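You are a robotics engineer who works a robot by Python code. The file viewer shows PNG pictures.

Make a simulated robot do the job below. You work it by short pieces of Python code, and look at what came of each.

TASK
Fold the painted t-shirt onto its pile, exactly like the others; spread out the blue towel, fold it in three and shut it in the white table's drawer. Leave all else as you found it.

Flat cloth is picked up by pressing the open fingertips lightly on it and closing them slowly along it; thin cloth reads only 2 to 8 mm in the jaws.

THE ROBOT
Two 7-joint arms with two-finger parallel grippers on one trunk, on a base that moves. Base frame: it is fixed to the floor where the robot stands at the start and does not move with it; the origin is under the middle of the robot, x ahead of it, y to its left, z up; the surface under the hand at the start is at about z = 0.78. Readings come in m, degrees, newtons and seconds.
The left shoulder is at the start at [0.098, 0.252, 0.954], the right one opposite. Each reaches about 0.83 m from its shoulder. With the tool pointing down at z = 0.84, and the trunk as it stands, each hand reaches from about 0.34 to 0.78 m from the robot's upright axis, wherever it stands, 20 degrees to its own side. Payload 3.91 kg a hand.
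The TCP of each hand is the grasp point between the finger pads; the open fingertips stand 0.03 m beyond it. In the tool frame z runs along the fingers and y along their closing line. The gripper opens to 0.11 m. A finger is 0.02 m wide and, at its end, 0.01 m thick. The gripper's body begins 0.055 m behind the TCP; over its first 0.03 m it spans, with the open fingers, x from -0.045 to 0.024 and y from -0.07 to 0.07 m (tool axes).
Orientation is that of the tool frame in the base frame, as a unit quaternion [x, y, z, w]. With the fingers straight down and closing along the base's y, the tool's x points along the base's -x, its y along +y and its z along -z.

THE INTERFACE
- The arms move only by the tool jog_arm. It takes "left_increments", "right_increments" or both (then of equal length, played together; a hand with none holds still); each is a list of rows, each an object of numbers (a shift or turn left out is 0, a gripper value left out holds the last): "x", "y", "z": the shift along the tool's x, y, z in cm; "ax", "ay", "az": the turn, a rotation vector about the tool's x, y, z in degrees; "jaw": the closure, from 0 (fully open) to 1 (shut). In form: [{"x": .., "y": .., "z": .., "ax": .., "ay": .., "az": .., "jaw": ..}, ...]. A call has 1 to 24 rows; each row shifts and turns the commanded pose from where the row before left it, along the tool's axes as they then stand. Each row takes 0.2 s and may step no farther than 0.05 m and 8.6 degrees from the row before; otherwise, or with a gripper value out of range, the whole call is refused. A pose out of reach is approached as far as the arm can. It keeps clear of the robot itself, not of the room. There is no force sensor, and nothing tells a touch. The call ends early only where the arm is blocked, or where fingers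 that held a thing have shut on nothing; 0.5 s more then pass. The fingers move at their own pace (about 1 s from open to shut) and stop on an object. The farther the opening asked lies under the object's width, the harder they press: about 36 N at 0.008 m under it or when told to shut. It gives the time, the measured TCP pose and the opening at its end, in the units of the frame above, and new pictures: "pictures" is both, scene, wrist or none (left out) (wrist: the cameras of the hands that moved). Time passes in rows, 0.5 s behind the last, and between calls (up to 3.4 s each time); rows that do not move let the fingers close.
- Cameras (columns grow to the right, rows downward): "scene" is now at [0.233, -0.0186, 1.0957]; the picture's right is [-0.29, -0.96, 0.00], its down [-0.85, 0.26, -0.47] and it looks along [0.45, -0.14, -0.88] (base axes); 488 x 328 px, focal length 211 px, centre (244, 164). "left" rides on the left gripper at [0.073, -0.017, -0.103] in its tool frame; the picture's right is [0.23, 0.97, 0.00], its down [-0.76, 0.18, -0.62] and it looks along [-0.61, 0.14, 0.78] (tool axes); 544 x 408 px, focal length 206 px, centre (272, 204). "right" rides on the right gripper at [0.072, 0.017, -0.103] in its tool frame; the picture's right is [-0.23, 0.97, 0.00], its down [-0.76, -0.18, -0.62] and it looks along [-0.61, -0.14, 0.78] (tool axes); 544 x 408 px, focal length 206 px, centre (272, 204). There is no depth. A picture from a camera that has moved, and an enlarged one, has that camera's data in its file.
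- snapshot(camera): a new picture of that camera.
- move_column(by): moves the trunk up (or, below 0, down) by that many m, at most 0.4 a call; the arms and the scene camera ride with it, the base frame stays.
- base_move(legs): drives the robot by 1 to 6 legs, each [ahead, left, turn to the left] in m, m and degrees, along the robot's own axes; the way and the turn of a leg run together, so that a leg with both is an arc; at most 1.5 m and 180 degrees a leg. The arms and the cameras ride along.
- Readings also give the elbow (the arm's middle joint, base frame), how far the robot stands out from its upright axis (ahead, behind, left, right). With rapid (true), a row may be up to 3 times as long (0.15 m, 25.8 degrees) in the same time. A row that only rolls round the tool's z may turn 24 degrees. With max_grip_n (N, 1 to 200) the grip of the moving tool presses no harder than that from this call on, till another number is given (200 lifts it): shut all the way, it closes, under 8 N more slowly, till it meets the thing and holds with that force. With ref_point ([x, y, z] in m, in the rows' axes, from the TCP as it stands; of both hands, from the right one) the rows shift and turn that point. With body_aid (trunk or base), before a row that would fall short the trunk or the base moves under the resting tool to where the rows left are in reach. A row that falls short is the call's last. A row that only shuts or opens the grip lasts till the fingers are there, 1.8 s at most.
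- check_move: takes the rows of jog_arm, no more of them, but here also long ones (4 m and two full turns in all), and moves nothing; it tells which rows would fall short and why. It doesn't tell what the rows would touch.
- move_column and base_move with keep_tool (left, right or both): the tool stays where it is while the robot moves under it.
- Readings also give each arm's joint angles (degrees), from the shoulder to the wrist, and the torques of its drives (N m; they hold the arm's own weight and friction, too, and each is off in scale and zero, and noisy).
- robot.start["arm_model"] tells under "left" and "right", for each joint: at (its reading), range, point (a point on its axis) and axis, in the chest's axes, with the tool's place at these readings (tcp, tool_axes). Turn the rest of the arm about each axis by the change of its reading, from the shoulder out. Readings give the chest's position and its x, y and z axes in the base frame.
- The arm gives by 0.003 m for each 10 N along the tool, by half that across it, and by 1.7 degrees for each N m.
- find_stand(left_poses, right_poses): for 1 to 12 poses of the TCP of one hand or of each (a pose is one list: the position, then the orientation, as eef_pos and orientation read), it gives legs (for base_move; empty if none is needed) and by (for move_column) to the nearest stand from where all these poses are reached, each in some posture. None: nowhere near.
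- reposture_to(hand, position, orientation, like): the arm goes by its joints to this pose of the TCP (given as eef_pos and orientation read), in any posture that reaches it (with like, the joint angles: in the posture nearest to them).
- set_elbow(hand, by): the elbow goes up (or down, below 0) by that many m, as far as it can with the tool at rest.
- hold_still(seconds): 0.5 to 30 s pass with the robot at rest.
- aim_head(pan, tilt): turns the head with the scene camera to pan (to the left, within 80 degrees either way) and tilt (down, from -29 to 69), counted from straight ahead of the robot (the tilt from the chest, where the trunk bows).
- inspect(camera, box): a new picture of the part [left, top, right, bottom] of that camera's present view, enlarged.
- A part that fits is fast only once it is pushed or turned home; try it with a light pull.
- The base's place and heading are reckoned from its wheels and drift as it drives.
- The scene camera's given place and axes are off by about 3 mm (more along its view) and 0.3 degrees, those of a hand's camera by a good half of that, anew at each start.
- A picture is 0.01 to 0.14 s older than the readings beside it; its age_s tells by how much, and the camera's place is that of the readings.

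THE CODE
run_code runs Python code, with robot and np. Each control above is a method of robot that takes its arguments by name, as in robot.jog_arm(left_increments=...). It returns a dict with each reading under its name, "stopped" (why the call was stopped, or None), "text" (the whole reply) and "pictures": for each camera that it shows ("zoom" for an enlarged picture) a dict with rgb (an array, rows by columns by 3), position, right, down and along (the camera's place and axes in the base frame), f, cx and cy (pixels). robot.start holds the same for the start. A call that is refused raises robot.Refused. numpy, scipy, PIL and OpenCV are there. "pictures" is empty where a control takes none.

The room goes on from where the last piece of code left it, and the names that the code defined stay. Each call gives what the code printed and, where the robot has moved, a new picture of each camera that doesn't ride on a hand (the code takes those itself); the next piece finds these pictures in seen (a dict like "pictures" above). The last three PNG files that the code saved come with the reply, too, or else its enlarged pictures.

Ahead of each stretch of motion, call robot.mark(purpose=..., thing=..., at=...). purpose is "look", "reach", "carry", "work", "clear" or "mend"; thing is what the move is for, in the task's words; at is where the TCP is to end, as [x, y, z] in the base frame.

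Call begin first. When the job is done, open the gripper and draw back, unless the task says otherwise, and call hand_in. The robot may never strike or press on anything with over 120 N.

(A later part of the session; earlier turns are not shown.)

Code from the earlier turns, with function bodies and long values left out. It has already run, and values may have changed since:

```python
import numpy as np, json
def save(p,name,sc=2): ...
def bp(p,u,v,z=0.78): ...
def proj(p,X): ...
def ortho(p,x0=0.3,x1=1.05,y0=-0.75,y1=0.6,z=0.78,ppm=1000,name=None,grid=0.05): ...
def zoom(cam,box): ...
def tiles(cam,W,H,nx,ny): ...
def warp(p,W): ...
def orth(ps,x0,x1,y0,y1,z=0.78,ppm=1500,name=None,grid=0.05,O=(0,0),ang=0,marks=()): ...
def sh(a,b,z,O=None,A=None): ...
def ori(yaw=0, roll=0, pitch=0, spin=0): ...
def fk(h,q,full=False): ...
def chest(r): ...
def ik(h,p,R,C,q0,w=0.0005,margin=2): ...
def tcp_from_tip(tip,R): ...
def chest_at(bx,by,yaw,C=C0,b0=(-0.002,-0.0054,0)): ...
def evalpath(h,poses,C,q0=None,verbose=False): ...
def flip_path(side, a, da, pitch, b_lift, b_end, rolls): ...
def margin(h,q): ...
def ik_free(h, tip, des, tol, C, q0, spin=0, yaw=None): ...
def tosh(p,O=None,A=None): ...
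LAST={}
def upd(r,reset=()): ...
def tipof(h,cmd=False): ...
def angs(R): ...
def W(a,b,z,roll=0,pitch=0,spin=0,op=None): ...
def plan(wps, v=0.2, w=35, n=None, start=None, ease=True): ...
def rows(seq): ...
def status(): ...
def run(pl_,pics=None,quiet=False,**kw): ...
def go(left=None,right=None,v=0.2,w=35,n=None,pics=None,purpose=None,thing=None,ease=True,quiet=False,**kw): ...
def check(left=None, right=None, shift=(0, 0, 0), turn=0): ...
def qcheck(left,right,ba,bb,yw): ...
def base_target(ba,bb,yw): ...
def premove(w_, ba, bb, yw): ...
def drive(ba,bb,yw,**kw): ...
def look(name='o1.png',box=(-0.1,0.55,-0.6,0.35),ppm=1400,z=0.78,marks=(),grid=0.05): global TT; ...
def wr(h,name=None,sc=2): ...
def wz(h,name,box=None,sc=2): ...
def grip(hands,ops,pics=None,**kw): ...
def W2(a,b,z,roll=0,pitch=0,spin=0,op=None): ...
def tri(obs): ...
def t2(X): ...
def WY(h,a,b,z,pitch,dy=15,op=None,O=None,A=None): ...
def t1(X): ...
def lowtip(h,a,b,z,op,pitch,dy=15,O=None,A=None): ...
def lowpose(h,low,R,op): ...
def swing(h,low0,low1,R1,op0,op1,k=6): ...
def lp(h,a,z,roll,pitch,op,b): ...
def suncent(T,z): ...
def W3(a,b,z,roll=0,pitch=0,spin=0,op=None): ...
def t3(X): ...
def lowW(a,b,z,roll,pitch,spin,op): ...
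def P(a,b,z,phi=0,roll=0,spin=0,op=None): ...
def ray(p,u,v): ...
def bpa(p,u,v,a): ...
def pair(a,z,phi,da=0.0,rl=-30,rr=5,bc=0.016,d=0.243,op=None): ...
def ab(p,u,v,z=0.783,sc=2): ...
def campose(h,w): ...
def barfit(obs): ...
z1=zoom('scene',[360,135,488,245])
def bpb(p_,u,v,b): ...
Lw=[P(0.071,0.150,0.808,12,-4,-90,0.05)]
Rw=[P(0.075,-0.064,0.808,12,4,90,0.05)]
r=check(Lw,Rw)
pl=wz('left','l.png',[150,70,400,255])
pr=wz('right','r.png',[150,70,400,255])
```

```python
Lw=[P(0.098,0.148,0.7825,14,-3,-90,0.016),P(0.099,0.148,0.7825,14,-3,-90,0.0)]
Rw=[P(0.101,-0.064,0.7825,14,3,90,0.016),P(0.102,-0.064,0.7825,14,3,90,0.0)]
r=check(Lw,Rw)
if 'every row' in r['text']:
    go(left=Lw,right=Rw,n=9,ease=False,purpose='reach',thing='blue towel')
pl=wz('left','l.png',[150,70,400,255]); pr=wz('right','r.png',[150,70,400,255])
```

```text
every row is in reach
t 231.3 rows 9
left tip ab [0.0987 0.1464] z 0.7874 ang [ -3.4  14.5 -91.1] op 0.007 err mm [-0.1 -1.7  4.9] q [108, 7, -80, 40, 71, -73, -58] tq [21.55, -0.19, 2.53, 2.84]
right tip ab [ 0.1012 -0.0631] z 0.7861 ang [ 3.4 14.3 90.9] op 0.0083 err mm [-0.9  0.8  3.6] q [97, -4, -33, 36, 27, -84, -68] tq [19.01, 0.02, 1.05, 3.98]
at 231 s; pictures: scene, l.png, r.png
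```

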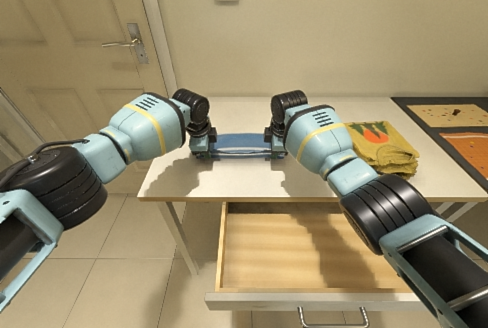

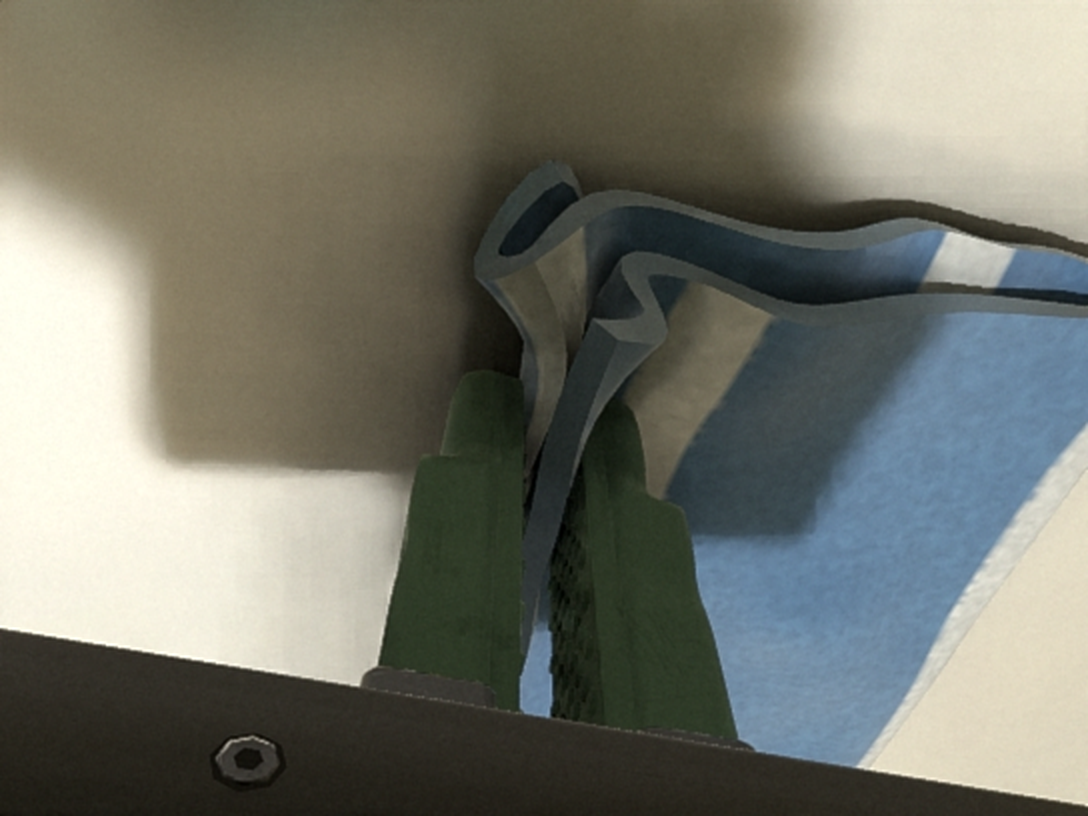

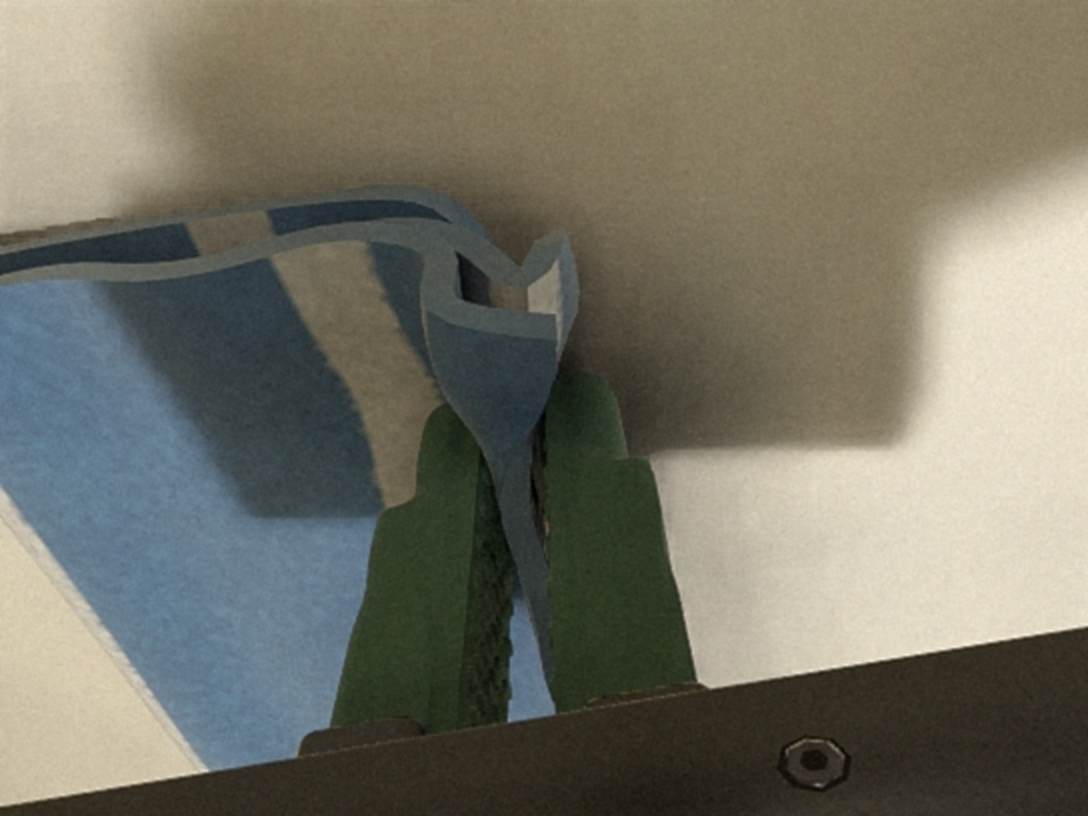

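```python
def pk(a,bc,z,ph,op=None,d=0.2095,da=0.002): return P(a,bc+d/2,z,ph,-4,-90,op),P(a+da,bc-d/2,z,ph,3,90,op)
ws=[pk(0.088,0.0415,0.83,20),pk(0.05,0.03,0.895,28),pk(-0.03,-0.04,0.925,32),pk(-0.105,-0.112,0.885,30),pk(-0.115,-0.12,0.81,28),pk(-0.145,-0.12,0.765,22),pk(-0.182,-0.12,0.722,15),pk(-0.205,-0.12,0.697,8)]
Lw=[w[0] for w in ws]; Rw=[w[1] for w in ws]
C=chest(LAST)
for h,l in(('left',Lw),('right',Rw)):
    o=evalpath(h,[(tcp_from_tip(t,R),R) for t,R,_ in l],C,np.array(LAST[h+'_joint angles']))
    for q,e,ea,el in o: print(h,q.round(0),round(e,4),tosh(el).round(3),el[2].round(3))
r=check(Lw,Rw)
```

```text
left [110.  16. -79.  59.  67. -74. -48.] 0.0 [-0.236  0.344] 1.035
left [113.  24. -79.  82.  61. -78. -34.] 0.0 [-0.245  0.389] 1.054
left [114.  20. -79.  99.  56. -88. -15.] 0.0 [-0.239  0.37 ] 1.062
left [111.  10. -83. 104.  52. -94.  -2.] 0.0 [-0.231  0.314] 1.038
left [104.   9. -88. 102.  46. -89.   0.] 0.0 [-0.239  0.308] 0.999
left [100.   9. -90. 102.  48. -87.   1.] 0.0 [-0.247  0.308] 0.974
left [ 96.   9. -91. 101.  50. -86.   2.] 0.0 [-0.258  0.308] 0.948
left [ 93.   9. -91.  99.  54. -85.  -0.] 0.0 [-0.265  0.307] 0.934
right [ 92.   1. -34.  57.  25. -91. -62.] 0.0 [-0.251 -0.208] 0.954
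right [  87.    6.  -33.   82.   23. -101.  -57.] 0.0 [-0.264 -0.241] 0.928
right [  78.   18.  -27.  110.   28. -113.  -55.] 0.0 [-0.3  -0.31] 0.894
right [  64.   31.  -19.  126.   36. -113.  -53.] 0.0 [-0.372 -0.383] 0.861
right [  53.   33.  -20.  125.   32. -103.  -55.] 0.0 [-0.421 -0.395] 0.837
right [  47.   34.  -20.  124.   32. -102.  -55.] 0.0 [-0.446 -0.398] 0.827
right [  42.   34.  -21.  124.   34. -102.  -54.] 0.0 [-0.471 -0.4  ] 0.819
right [  41.   34.  -22.  121.   36. -105.  -54.] 0.0 [-0.477 -0.398] 0.816
every row is in reach
at 231 s; pictures: scene
```

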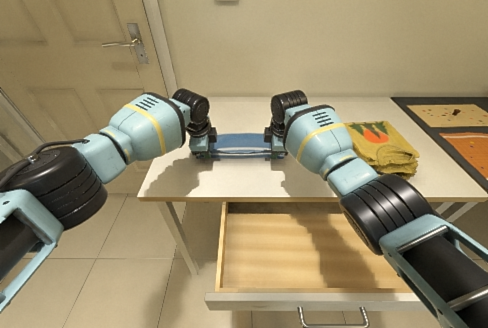

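```python
go(left=Lw[:4],right=Rw[:4],v=0.12,w=30,purpose='carry',thing='blue towel')
print(tosh(LAST['right_elbow']),LAST['right_elbow'][2])
p=robot.snapshot(camera='scene')['pictures']['scene']; save(p,'s.png',2)
pl=wr('left','l.png'); pr=wr('right','r.png')
```

```text
t 235.0 rows 16
left tip ab [-0.1057 -0.007 ] z 0.8850 ang [ -4.6  30.2 -92.2] op 0.0065 err mm [-0.7  0.2 -0. ] q [113, 11, -85, 105, 54, -92, 0] tq [20.7, -1.17, 7.59, 2.55]
right tip ab [-0.1038 -0.2161] z 0.8862 ang [ 3.2 30.  91.5] op 0.0078 err mm [-0.9  0.5  1.2] q [74, 46, -36, 127, 48, -101, -38] tq [13.27, 2.69, 4.79, 1.48]
[-0.36846784 -0.45033295] 0.9298
at 236 s; pictures: scene, s.png, l.png, r.png
```

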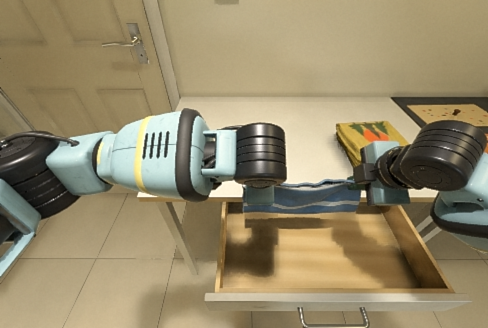

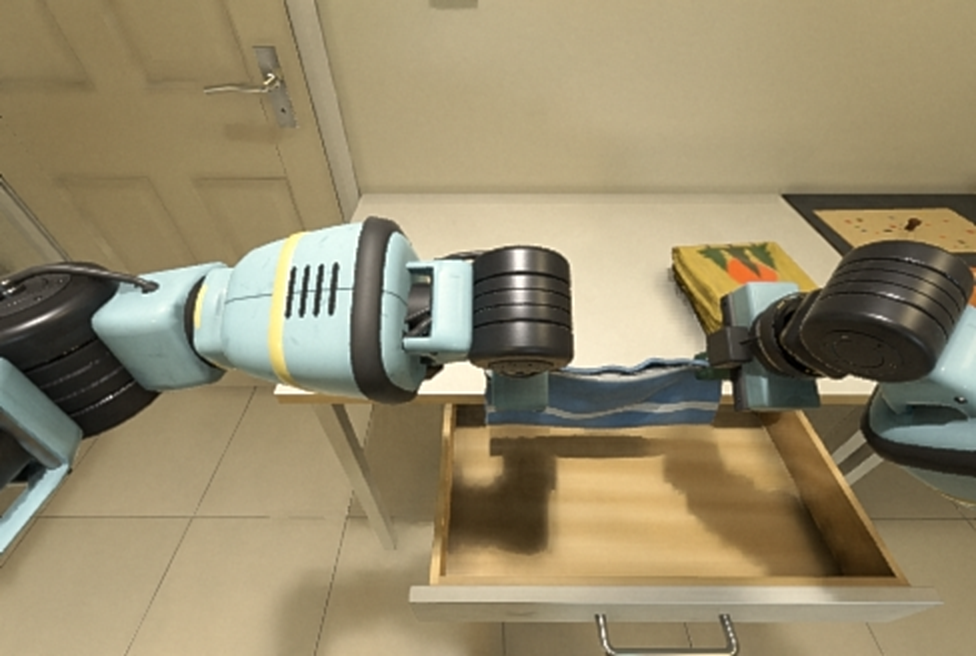

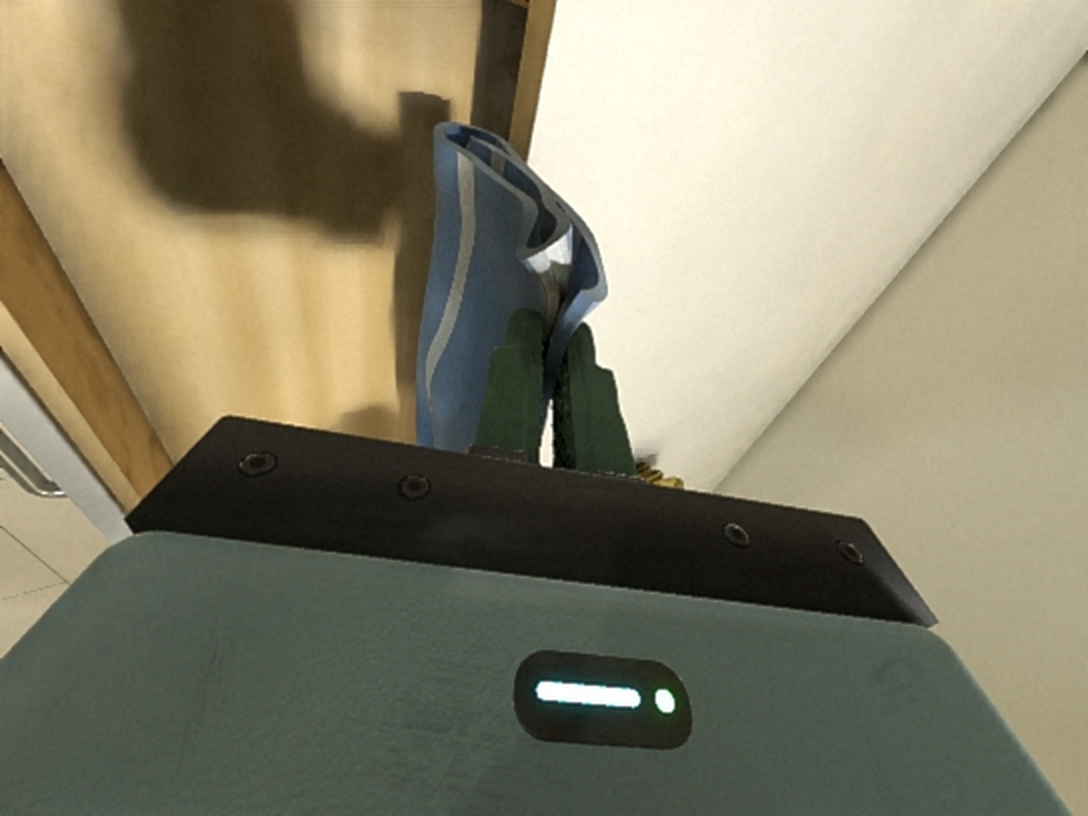

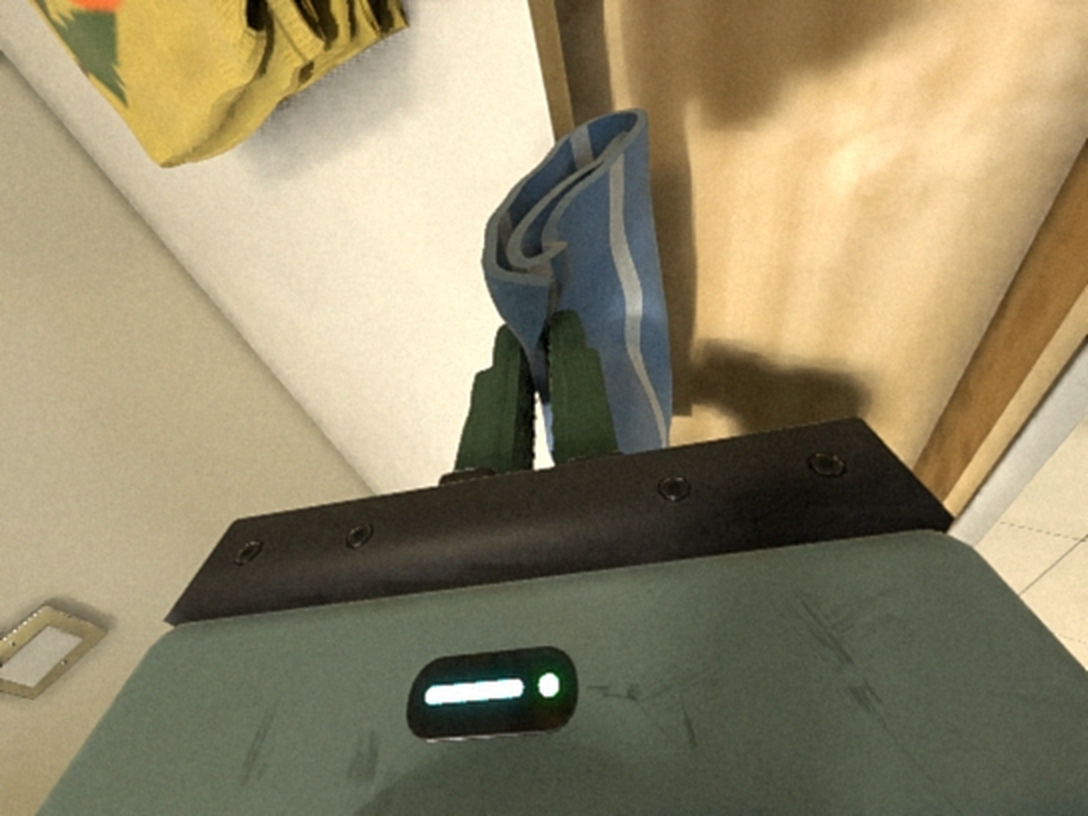

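```python
print('table edge',ab(pl,545,70,0.78),ab(pr,543,70,0.78),ab(p,360,391,0.78))
print('front wall inner top',ab(p,600,577,0.7495),'panel inner top',ab(p,600,587,0.754),'outer',ab(p,600,602,0.754),'left wall',ab(p,441,577,0.7495))
print('wrist: wall top',ab(pr,1000,375,0.7495),ab(pl,60,368,0.7495),' floor line',ab(pr,1000,300,0.674),ab(pl,75,300,0.674))
print('bottom of packet',barfit([(p,600/2,425/2),(pr,640/2,112/2)]),barfit([(p,500/2,425/2),(pl,443/2,124/2)]))
```

```text
table edge [-0.063  0.06 ] [-0.063 -0.287] [-0.062  0.213]
front wall inner top [-0.284 -0.09 ] panel inner top [-0.294 -0.087] outer [-0.308 -0.085] left wall [-0.285  0.082]
wrist: wall top [-0.272 -0.122] [-0.281 -0.099]  floor line [-0.281 -0.121] [-0.287 -0.106]
bottom of packet [-0.097   0.7533] [-0.1004  0.757 ]
at 236 s; pictures: none, as the robot has not moved
```

```python
ws=[pk(-0.097,-0.122,0.84,30),pk(-0.099,-0.125,0.807,29),pk(-0.132,-0.125,0.775,25),pk(-0.181,-0.125,0.728,17),pk(-0.212,-0.125,0.696,10)]
Lw=[w[0] for w in ws]; Rw=[w[1] for w in ws]
r=check(Lw,Rw)
if 'every row' in r['text']:
    go(left=Lw,right=Rw,v=0.1,w=30,purpose='carry',thing='blue towel')
print(tosh(LAST['right_elbow']),LAST['right_elbow'][2])
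p=robot.snapshot(camera='scene')['pictures']['scene']; save(p,'s.png',2)
pl=wr('left','l.png'); pr=wr('right','r.png')
```

```text
every row is in reach
t 239.3 rows 13
left tip ab [-0.2122 -0.0207] z 0.6967 ang [ -4.1  10.2 -90.7] op 0.0061 err mm [-0.1 -0.4  0.7] q [95, 8, -95, 101, 53, -83, 4] tq [17.73, -3.29, 6.77, 4.8]
right tip ab [-0.2101 -0.2299] z 0.6973 ang [ 2.9 10.1 90.2] op 0.0075 err mm [-0.1 -0.1  1.3] q [52, 52, -42, 124, 46, -89, -37] tq [8.82, 4.8, 4.3, 3.83]
[-0.45228019 -0.47157752] 0.8902
at 239 s; pictures: scene, s.png, l.png, r.png
```

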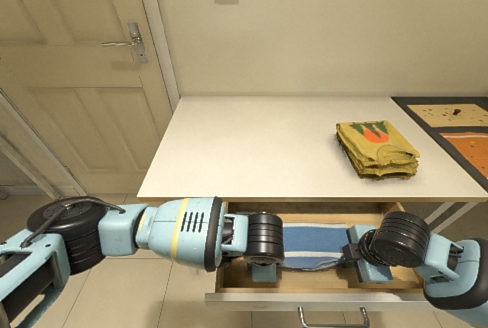

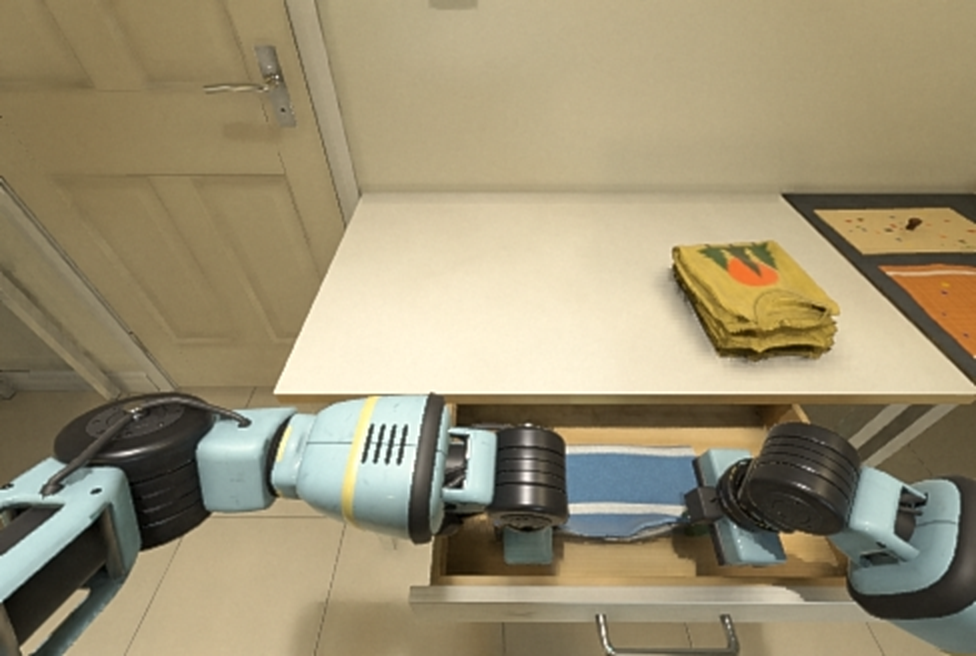

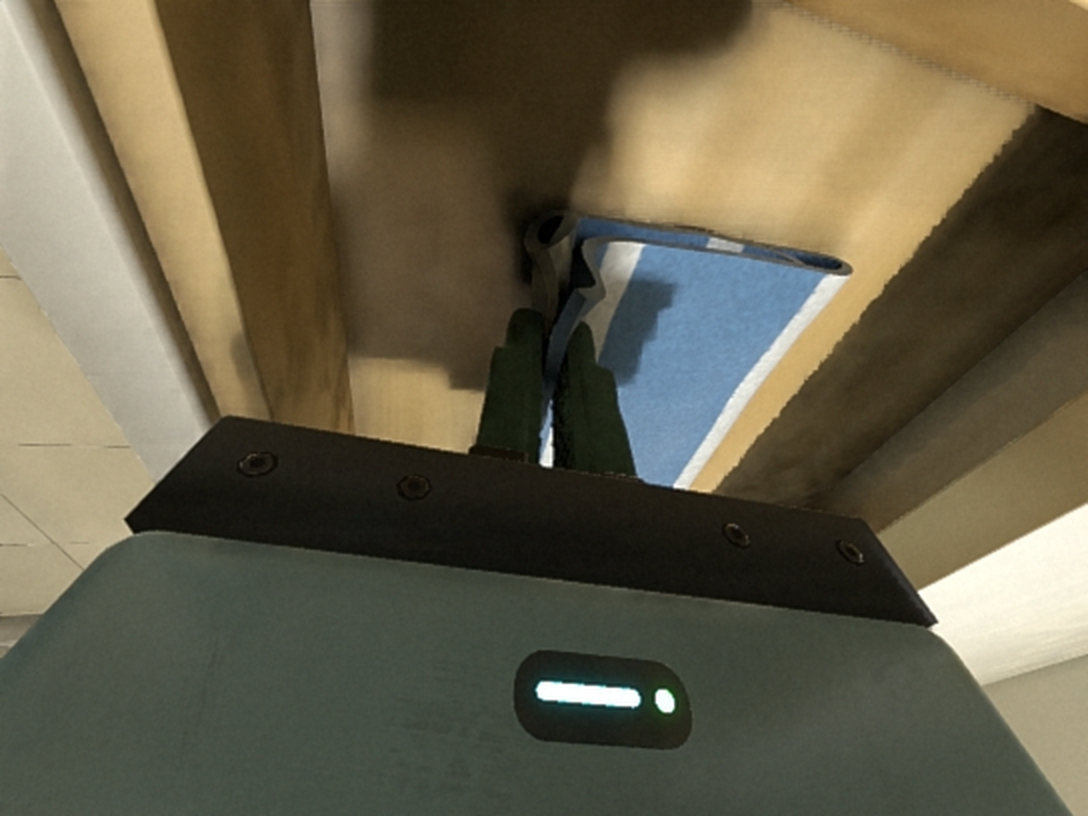

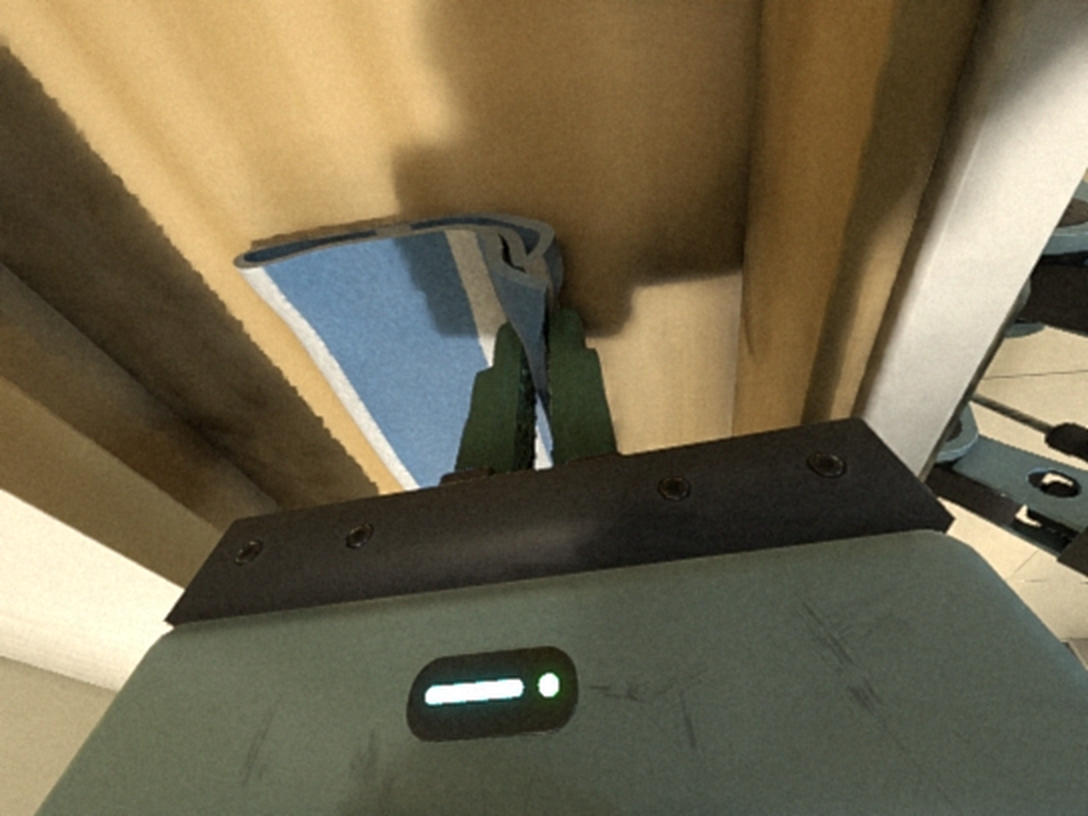

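```python
ws=[pk(-0.221,-0.125,0.695,5,0.05),pk(-0.224,-0.125,0.74,5,0.052),pk(-0.226,-0.125,0.775,6,0.052,d=0.225)]
Lw=[w[0] for w in ws]; Rw=[w[1] for w in ws]
r=check(Lw,Rw)
if 'every row' in r['text']:
    go(left=Lw,right=Rw,v=0.07,w=30,purpose='clear',thing='blue towel')
p=robot.snapshot(camera='scene')['pictures']['scene']; save(p,'s.png',2)
pl=wr('left','l.png'); pr=wr('right','r.png')
```

```text
every row is in reach
t 241.8 rows 10
left tip ab [-0.2266 -0.0124] z 0.7757 ang [ -4.3   5.8 -90.5] op 0.0532 err mm [-0.6  0.   0.7] q [101, 10, -88, 108, 65, -91, 5] tq [18.52, -2.68, 6.92, 4.55]
right tip ab [-0.2246 -0.2376] z 0.7764 ang [ 2.9  6.1 90. ] op 0.0503 err mm [-0.6 -0.2  1.4] q [58, 54, -37, 131, 60, -101, -34] tq [9.59, 4.89, 4.28, 2.84]
at 242 s; pictures: scene, s.png, l.png, r.png
```

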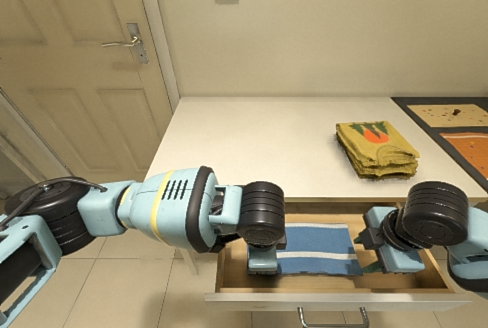

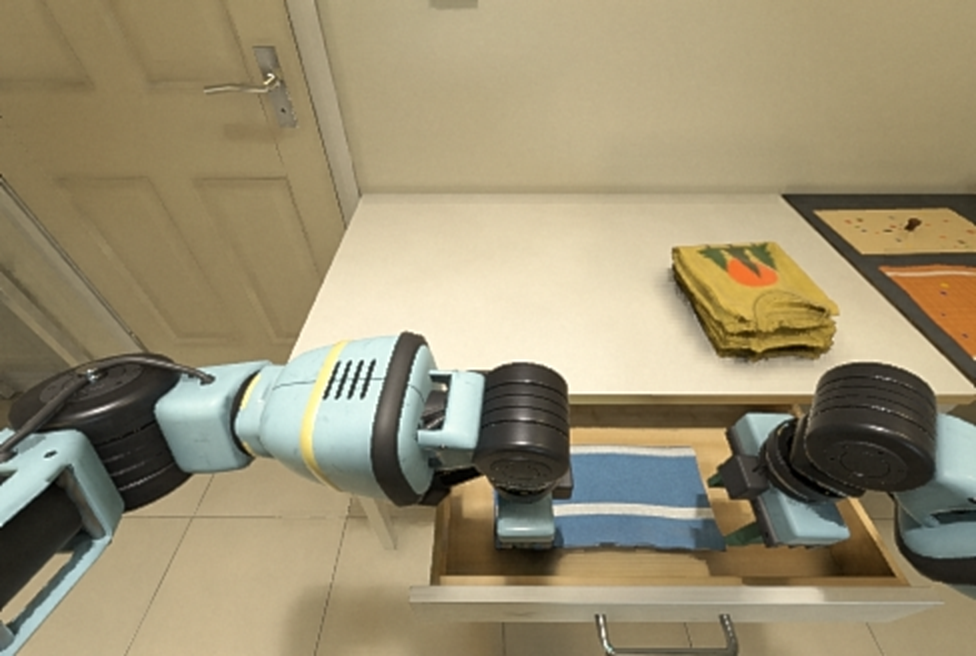

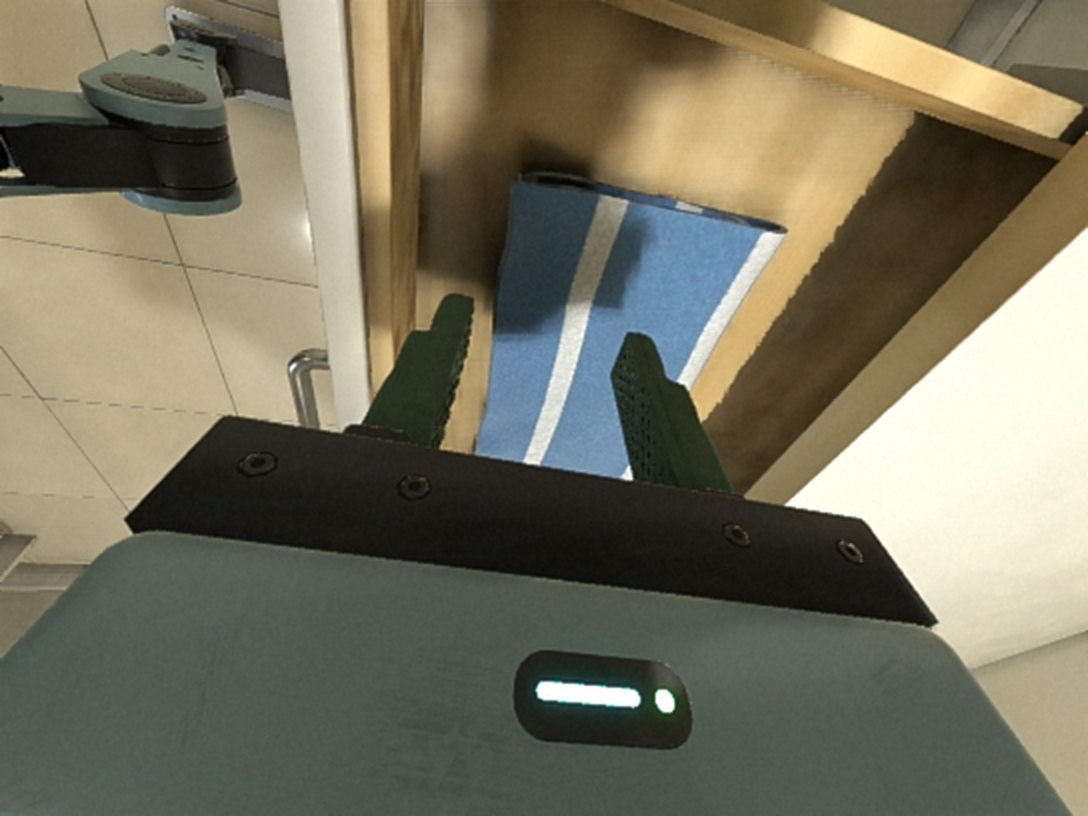

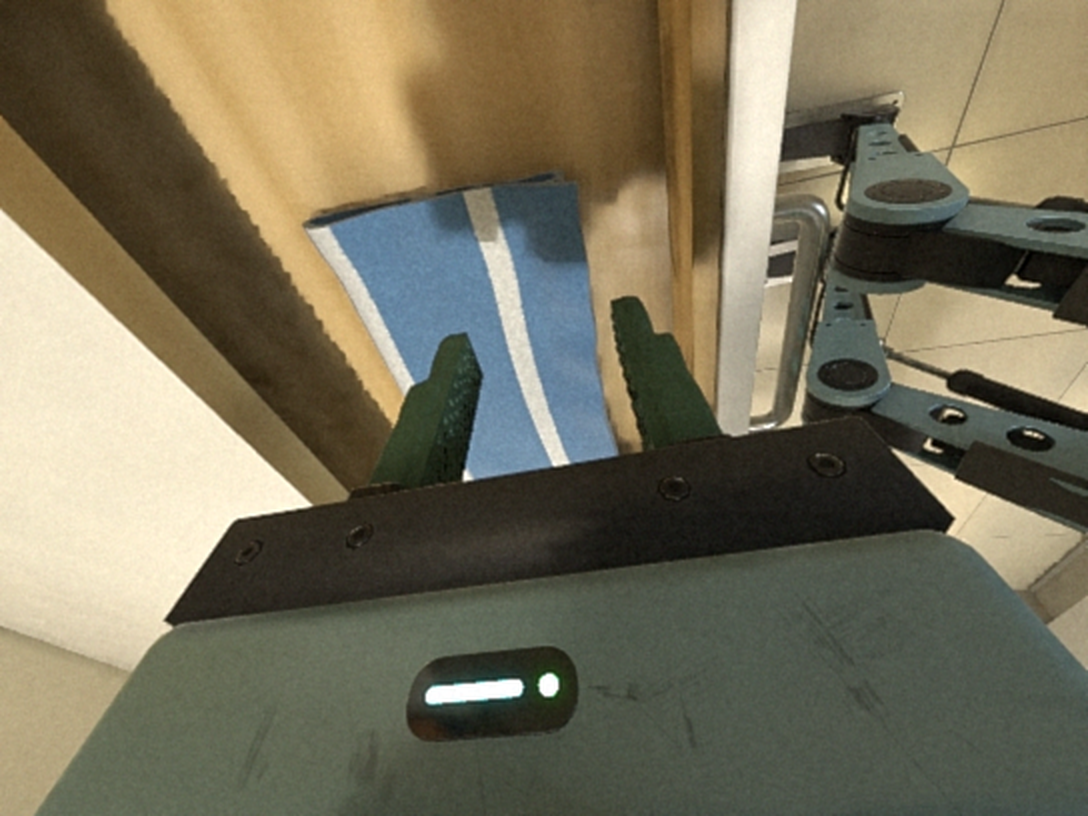

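```python
print('packet',ab(pl,513,180,0.686),ab(pl,786,230,0.686),ab(pr,577,184,0.686),ab(pr,304,225,0.686))
La=[P(-0.28,-0.02,0.792,12,-6,-90,0.025),P(-0.338,-0.03,0.777,22,-8,-90,0.0),P(-0.336,-0.035,0.712,36,-8,-90,0.0)]
Ra=[P(-0.228,-0.25,0.825,7,3,90),P(-0.228,-0.262,0.87,8,3,90),P(-0.228,-0.27,0.895,8,3,90)]
Lp=[P(-0.31,-0.035,0.705,42,-8,-90),P(-0.16,-0.035,0.70,60,-6,-90),P(-0.045,-0.035,0.70,70,-5,-90),P(-0.02,-0.035,0.70,70,-5,-90),P(-0.13,-0.02,0.71,65,-5,-90)]
r=check(La+Lp,Ra+[Ra[-1]]*len(Lp))
C=chest(LAST)
o=evalpath('left',[(tcp_from_tip(t,R),R) for t,R,_ in La+Lp],C,np.array(LAST['left_joint angles']))
for q,e,ea,el in o: print(q.round(0),round(e,4),tosh(el).round(3),el[2].round(3))
```

```text
packet [-0.24   0.013] [-0.092  0.02 ] [-0.239 -0.264] [-0.092 -0.275]
every row is in reach
[100.   8. -90. 120.  58. -96.  18.] 0.0 [-0.246  0.3  ] 0.974
[  97.    1.  -99.  129.   43. -103.   32.] 0.0 [-0.255  0.26 ] 0.952
[  93.   -4. -116.  122.   22. -104.   38.] 0.0 [-0.272  0.234] 0.925
[  94.   -4. -120.  119.   17. -104.   38.] 0.0 [-0.269  0.233] 0.93
[ 101.   -3. -125.  100.    6.  -92.   36.] 0.0 [-0.253  0.239] 0.961
[ 101.   -5. -127.   79.    1.  -79.   37.] 0.0 [-0.254  0.227] 0.965
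[ 102.   -6. -127.   75.    1.  -74.   36.] 0.0 [-0.254  0.225] 0.966
[ 102.   -2. -127.   99.    4.  -92.   37.] 0.0 [-0.249  0.246] 0.97
at 242 s; pictures: scene
```

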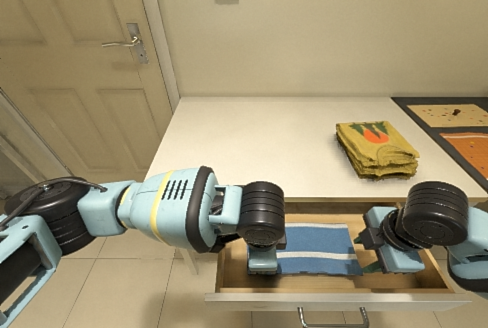

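```python
go(left=La,right=Ra,v=0.12,w=30,purpose='reach',thing="white table's drawer")
e=np.linalg.norm(tipof('left')[0]-tipof('left',True)[0])
pa=robot.snapshot(camera='scene')['pictures']['scene']; save(pa,'s0.png',2)
if e<0.003:
    go(left=[P(-0.31,-0.035,0.705,42,-8,-90),P(-0.16,-0.035,0.70,60,-6,-90),P(-0.05,-0.035,0.70,70,-5,-90)],v=0.09,w=25,purpose='work',thing="white table's drawer")
p=robot.snapshot(camera='scene')['pictures']['scene']; save(p,'s.png',2)
pl=wr('left','l.png')
```

```text
t 244.0 rows 9
left tip ab [-0.3367 -0.0353] z 0.7126 ang [ -9.7  35.5 -95.6] op 0.0 err mm [-0.6 -0.4  0.6] q [94, -4, -117, 122, 23, -104, 39] tq [13.7, -4.07, 5.85, 5.59]
right tip ab [-0.229  -0.2703] z 0.8964 ang [ 2.9  8.2 90.2] op 0.0503 err mm [-1.  -0.4  1.4] q [78, 66, -36, 135, 82, -104, -30] tq [9.57, 4.15, 4.38, 0.06]
t 247.8 rows 17
left tip ab [-0.0564 -0.0353] z 0.7002 ang [ -14.1   69.2 -103.1] op 0.0 err mm [-6.3 -1.2  0.2] q [100, -4, -125, 81, -1, -81, 35] tq [23.39, -1.57, 6.81, -0.27]
right tip ab [-0.2296 -0.2698] z 0.8964 ang [ 2.9  8.2 90.2] op 0.0503 err mm [-1.7 -0.   1.4] q [78, 66, -36, 135, 82, -104, -30] tq [9.65, 4.83, 4.41, 0.16]
at 248 s; pictures: scene, s0.png, s.png, l.png
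```

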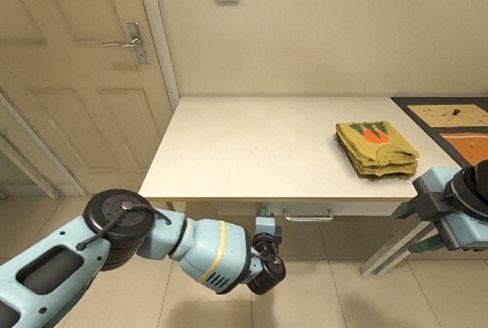

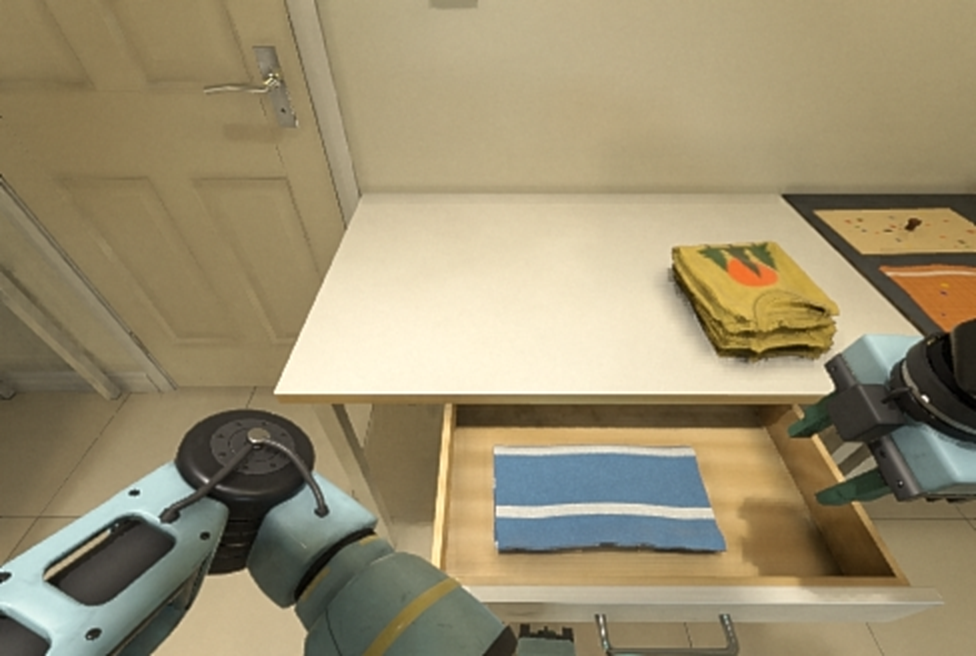

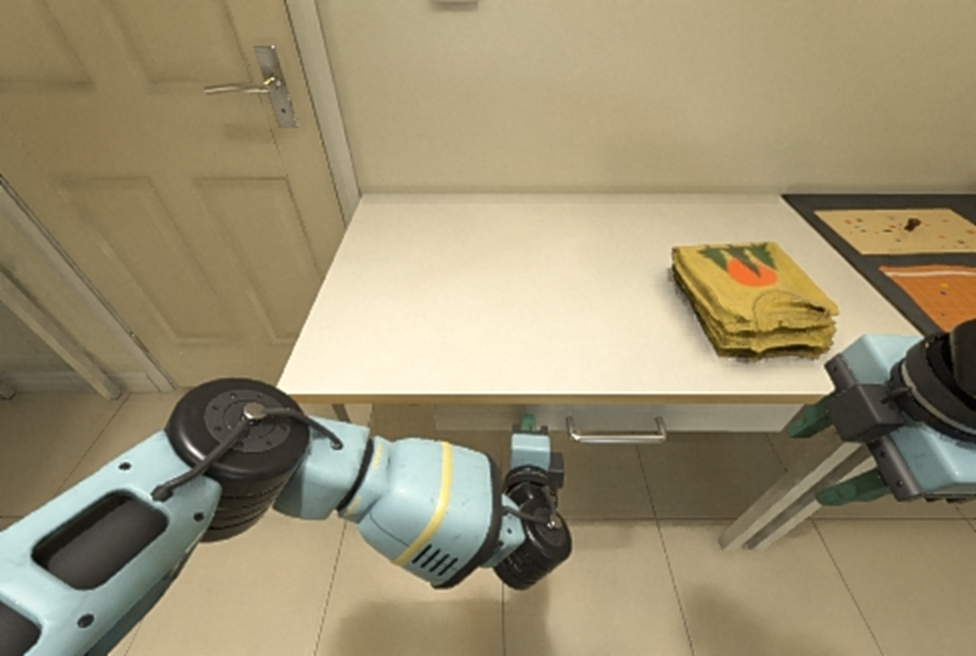

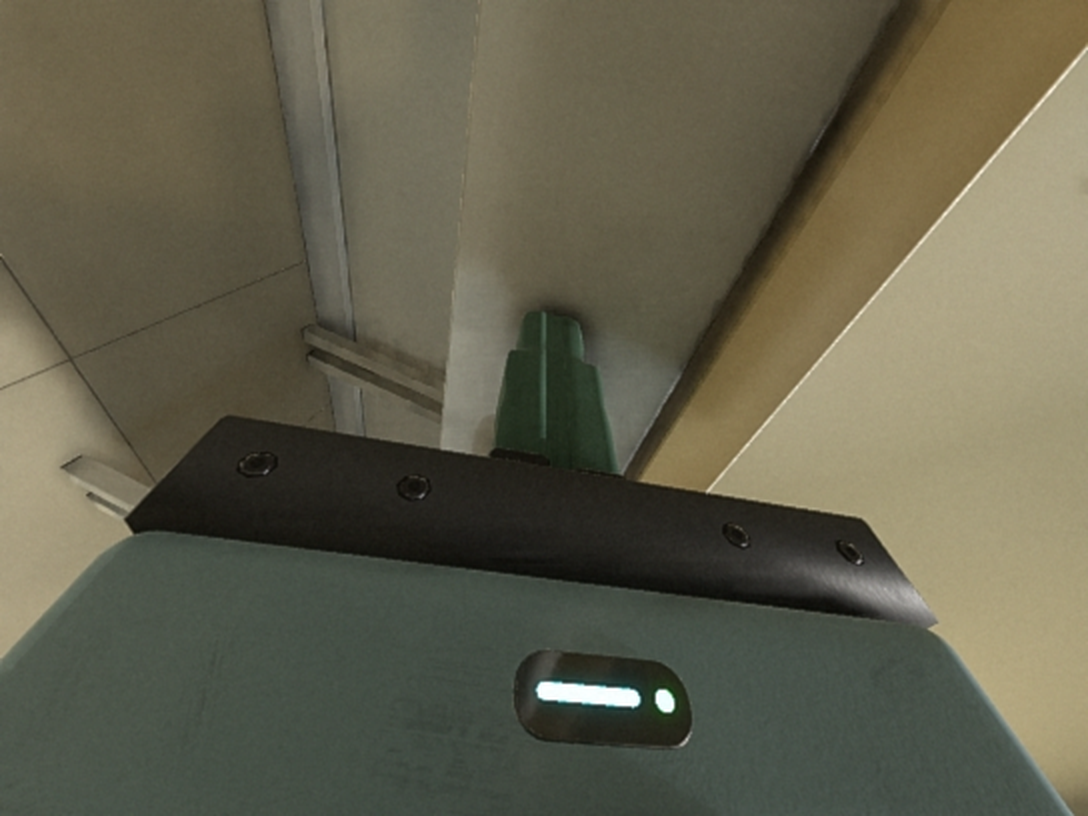

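```python
go(left=[P(-0.023,-0.035,0.70,70,-5,-90)],n=4,purpose='work',thing="white table's drawer")
zs=zoom('scene',[270,190,350,244]); save(zs,'z.png',2)
```

```text
t 248.9 rows 4
left tip ab [-0.0376 -0.0353] z 0.7000 ang [ -13.3   69.  -102.2] op 0.0 err mm [-14.4  -2.3   0. ] q [100, -4, -124, 77, 0, -77, 34] tq [28.15, -0.62, 8.64, -5.78]
right tip ab [-0.2309 -0.2693] z 0.8972 ang [ 2.9  8.3 90.3] op 0.0503 err mm [-3.   0.3  2.2] q [78, 66, -36, 135, 82, -104, -30] tq [9.58, 4.31, 4.82, 0.05]
at 249 s; pictures: scene, z.png
```

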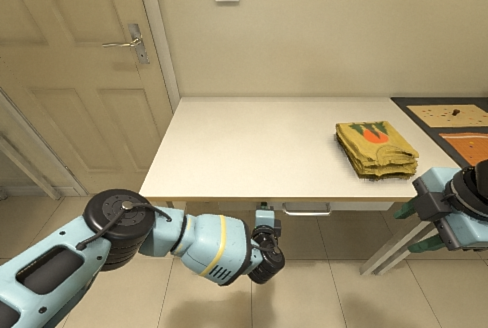

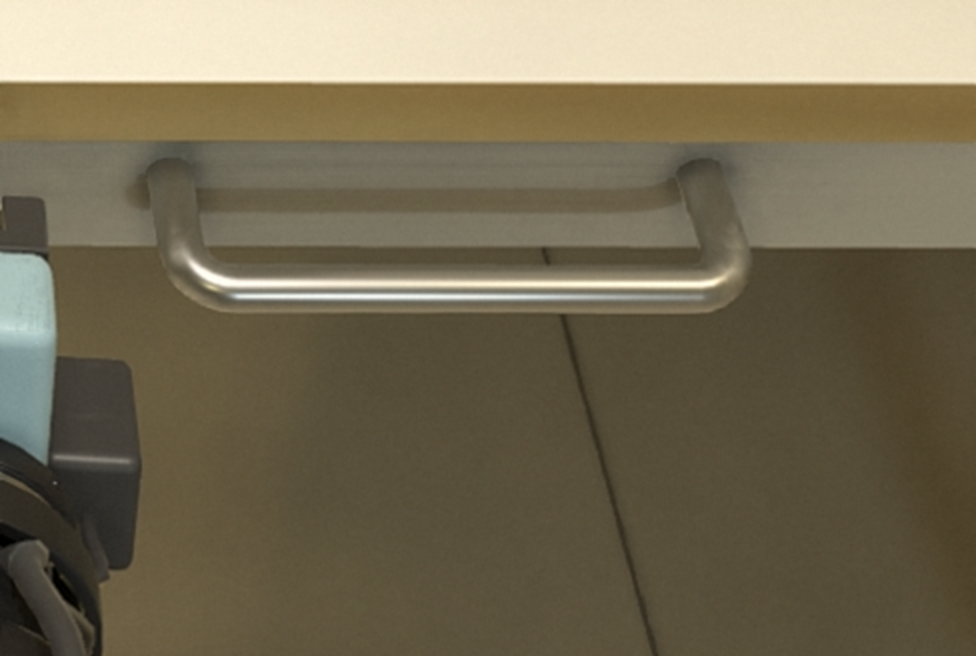

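```python
Lw=[P(-0.075,-0.03,0.70,70,-5,-90,0.02),P(-0.19,0.03,0.735,58,-5,-90,0.06),P(-0.24,0.12,0.83,28,-5,-90,0.10)]
tr,Rr=tipof('right',True)
Rw=[(tr,Rr,0.055),(tr,Rr,0.08),(tr,Rr,0.10)]
r=check(Lw,Rw)
if 'every row' in r['text']:
    go(left=Lw,right=Rw,v=0.15,w=35,purpose='clear',thing="white table's drawer")
zs=zoom('scene',[270,190,350,244]); save(zs,'z.png',2)
p=robot.snapshot(camera='scene')['pictures']['scene']; save(p,'s.png',2)
zp=zoom('scene',[320,105,440,186]); save(zp,'zp.png',2)
```

```text
every row is in reach
t 251.8 rows 12
left tip ab [-0.2413  0.1198] z 0.8306 ang [ -5.7  28.  -92.5] op 0.1001 err mm [-1.3 -0.4  0.6] q [118, 32, -103, 142, 49, -89, 22] tq [16.23, -1.35, 5.64, 3.04]
right tip ab [-0.2285 -0.2697] z 0.8955 ang [ 3.   7.8 90.3] op 0.0984 err mm [-0.6  0.2  0.5] q [78, 66, -36, 135, 82, -105, -31] tq [9.92, 3.93, 4.55, 0.04]
at 252 s; pictures: scene, z.png, s.png, zp.png
```

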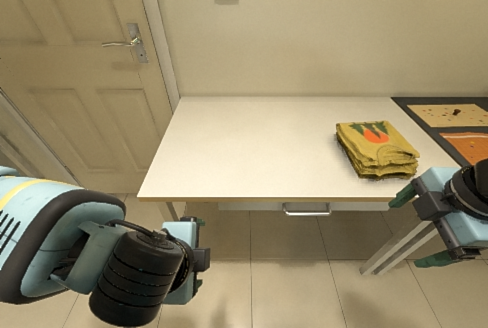

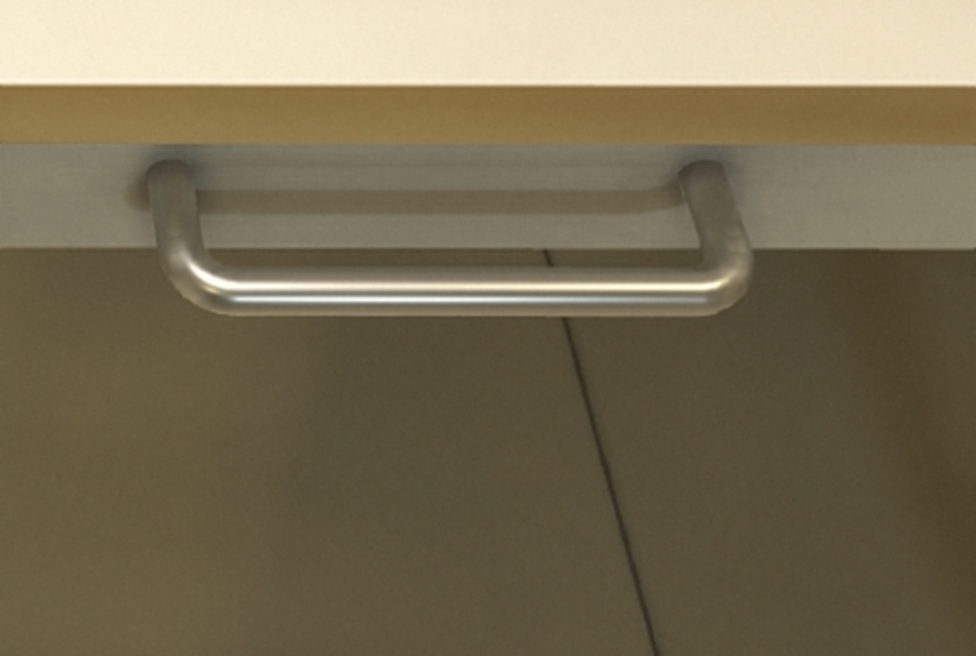

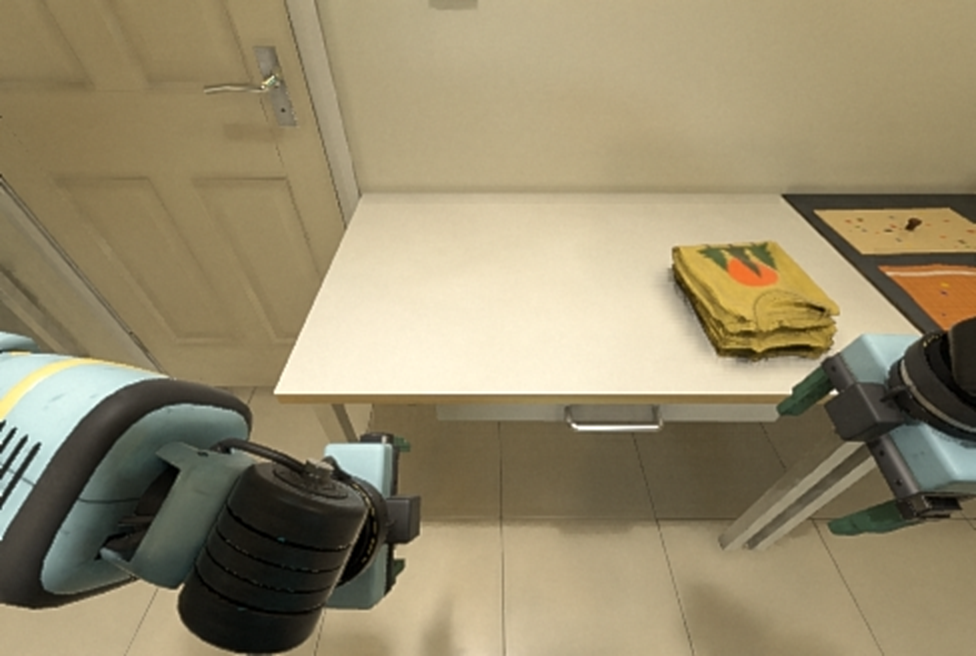

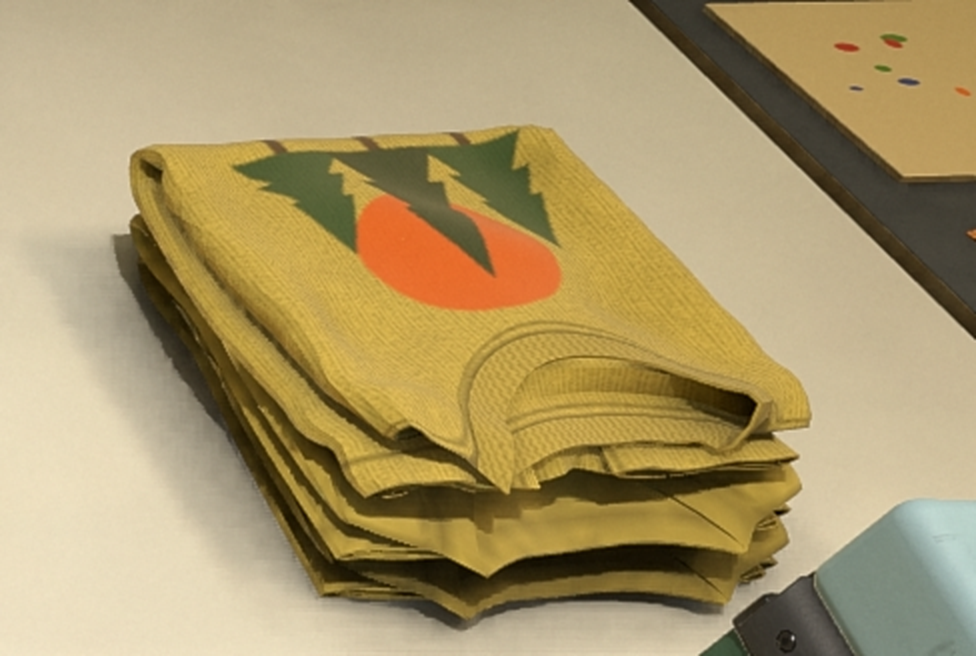

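```python
print('bar',ab(zs,450,291,0.6985),'roots',ab(zs,172,180,0.6985),ab(zs,702,181,0.6985),'table edge',ab(zs,450,85,0.78),'panel lower edge',ab(zs,450,248,0.663))
# before opening (same formulas): bar -0.070 / roots -0.035 at z=0.70; table edge from that stand:
print('edge then',ab(z1,300,43,0.78))
```

```text
bar [-0.068 -0.159] roots [-0.035 -0.093] [-0.034 -0.231] table edge [-0.064 -0.143] panel lower edge [-0.032 -0.174]
edge then [-0.064 -0.297]
at 252 s; pictures: none, as the robot has not moved
```

Request:
hand_in()

```text
Handed in.
```

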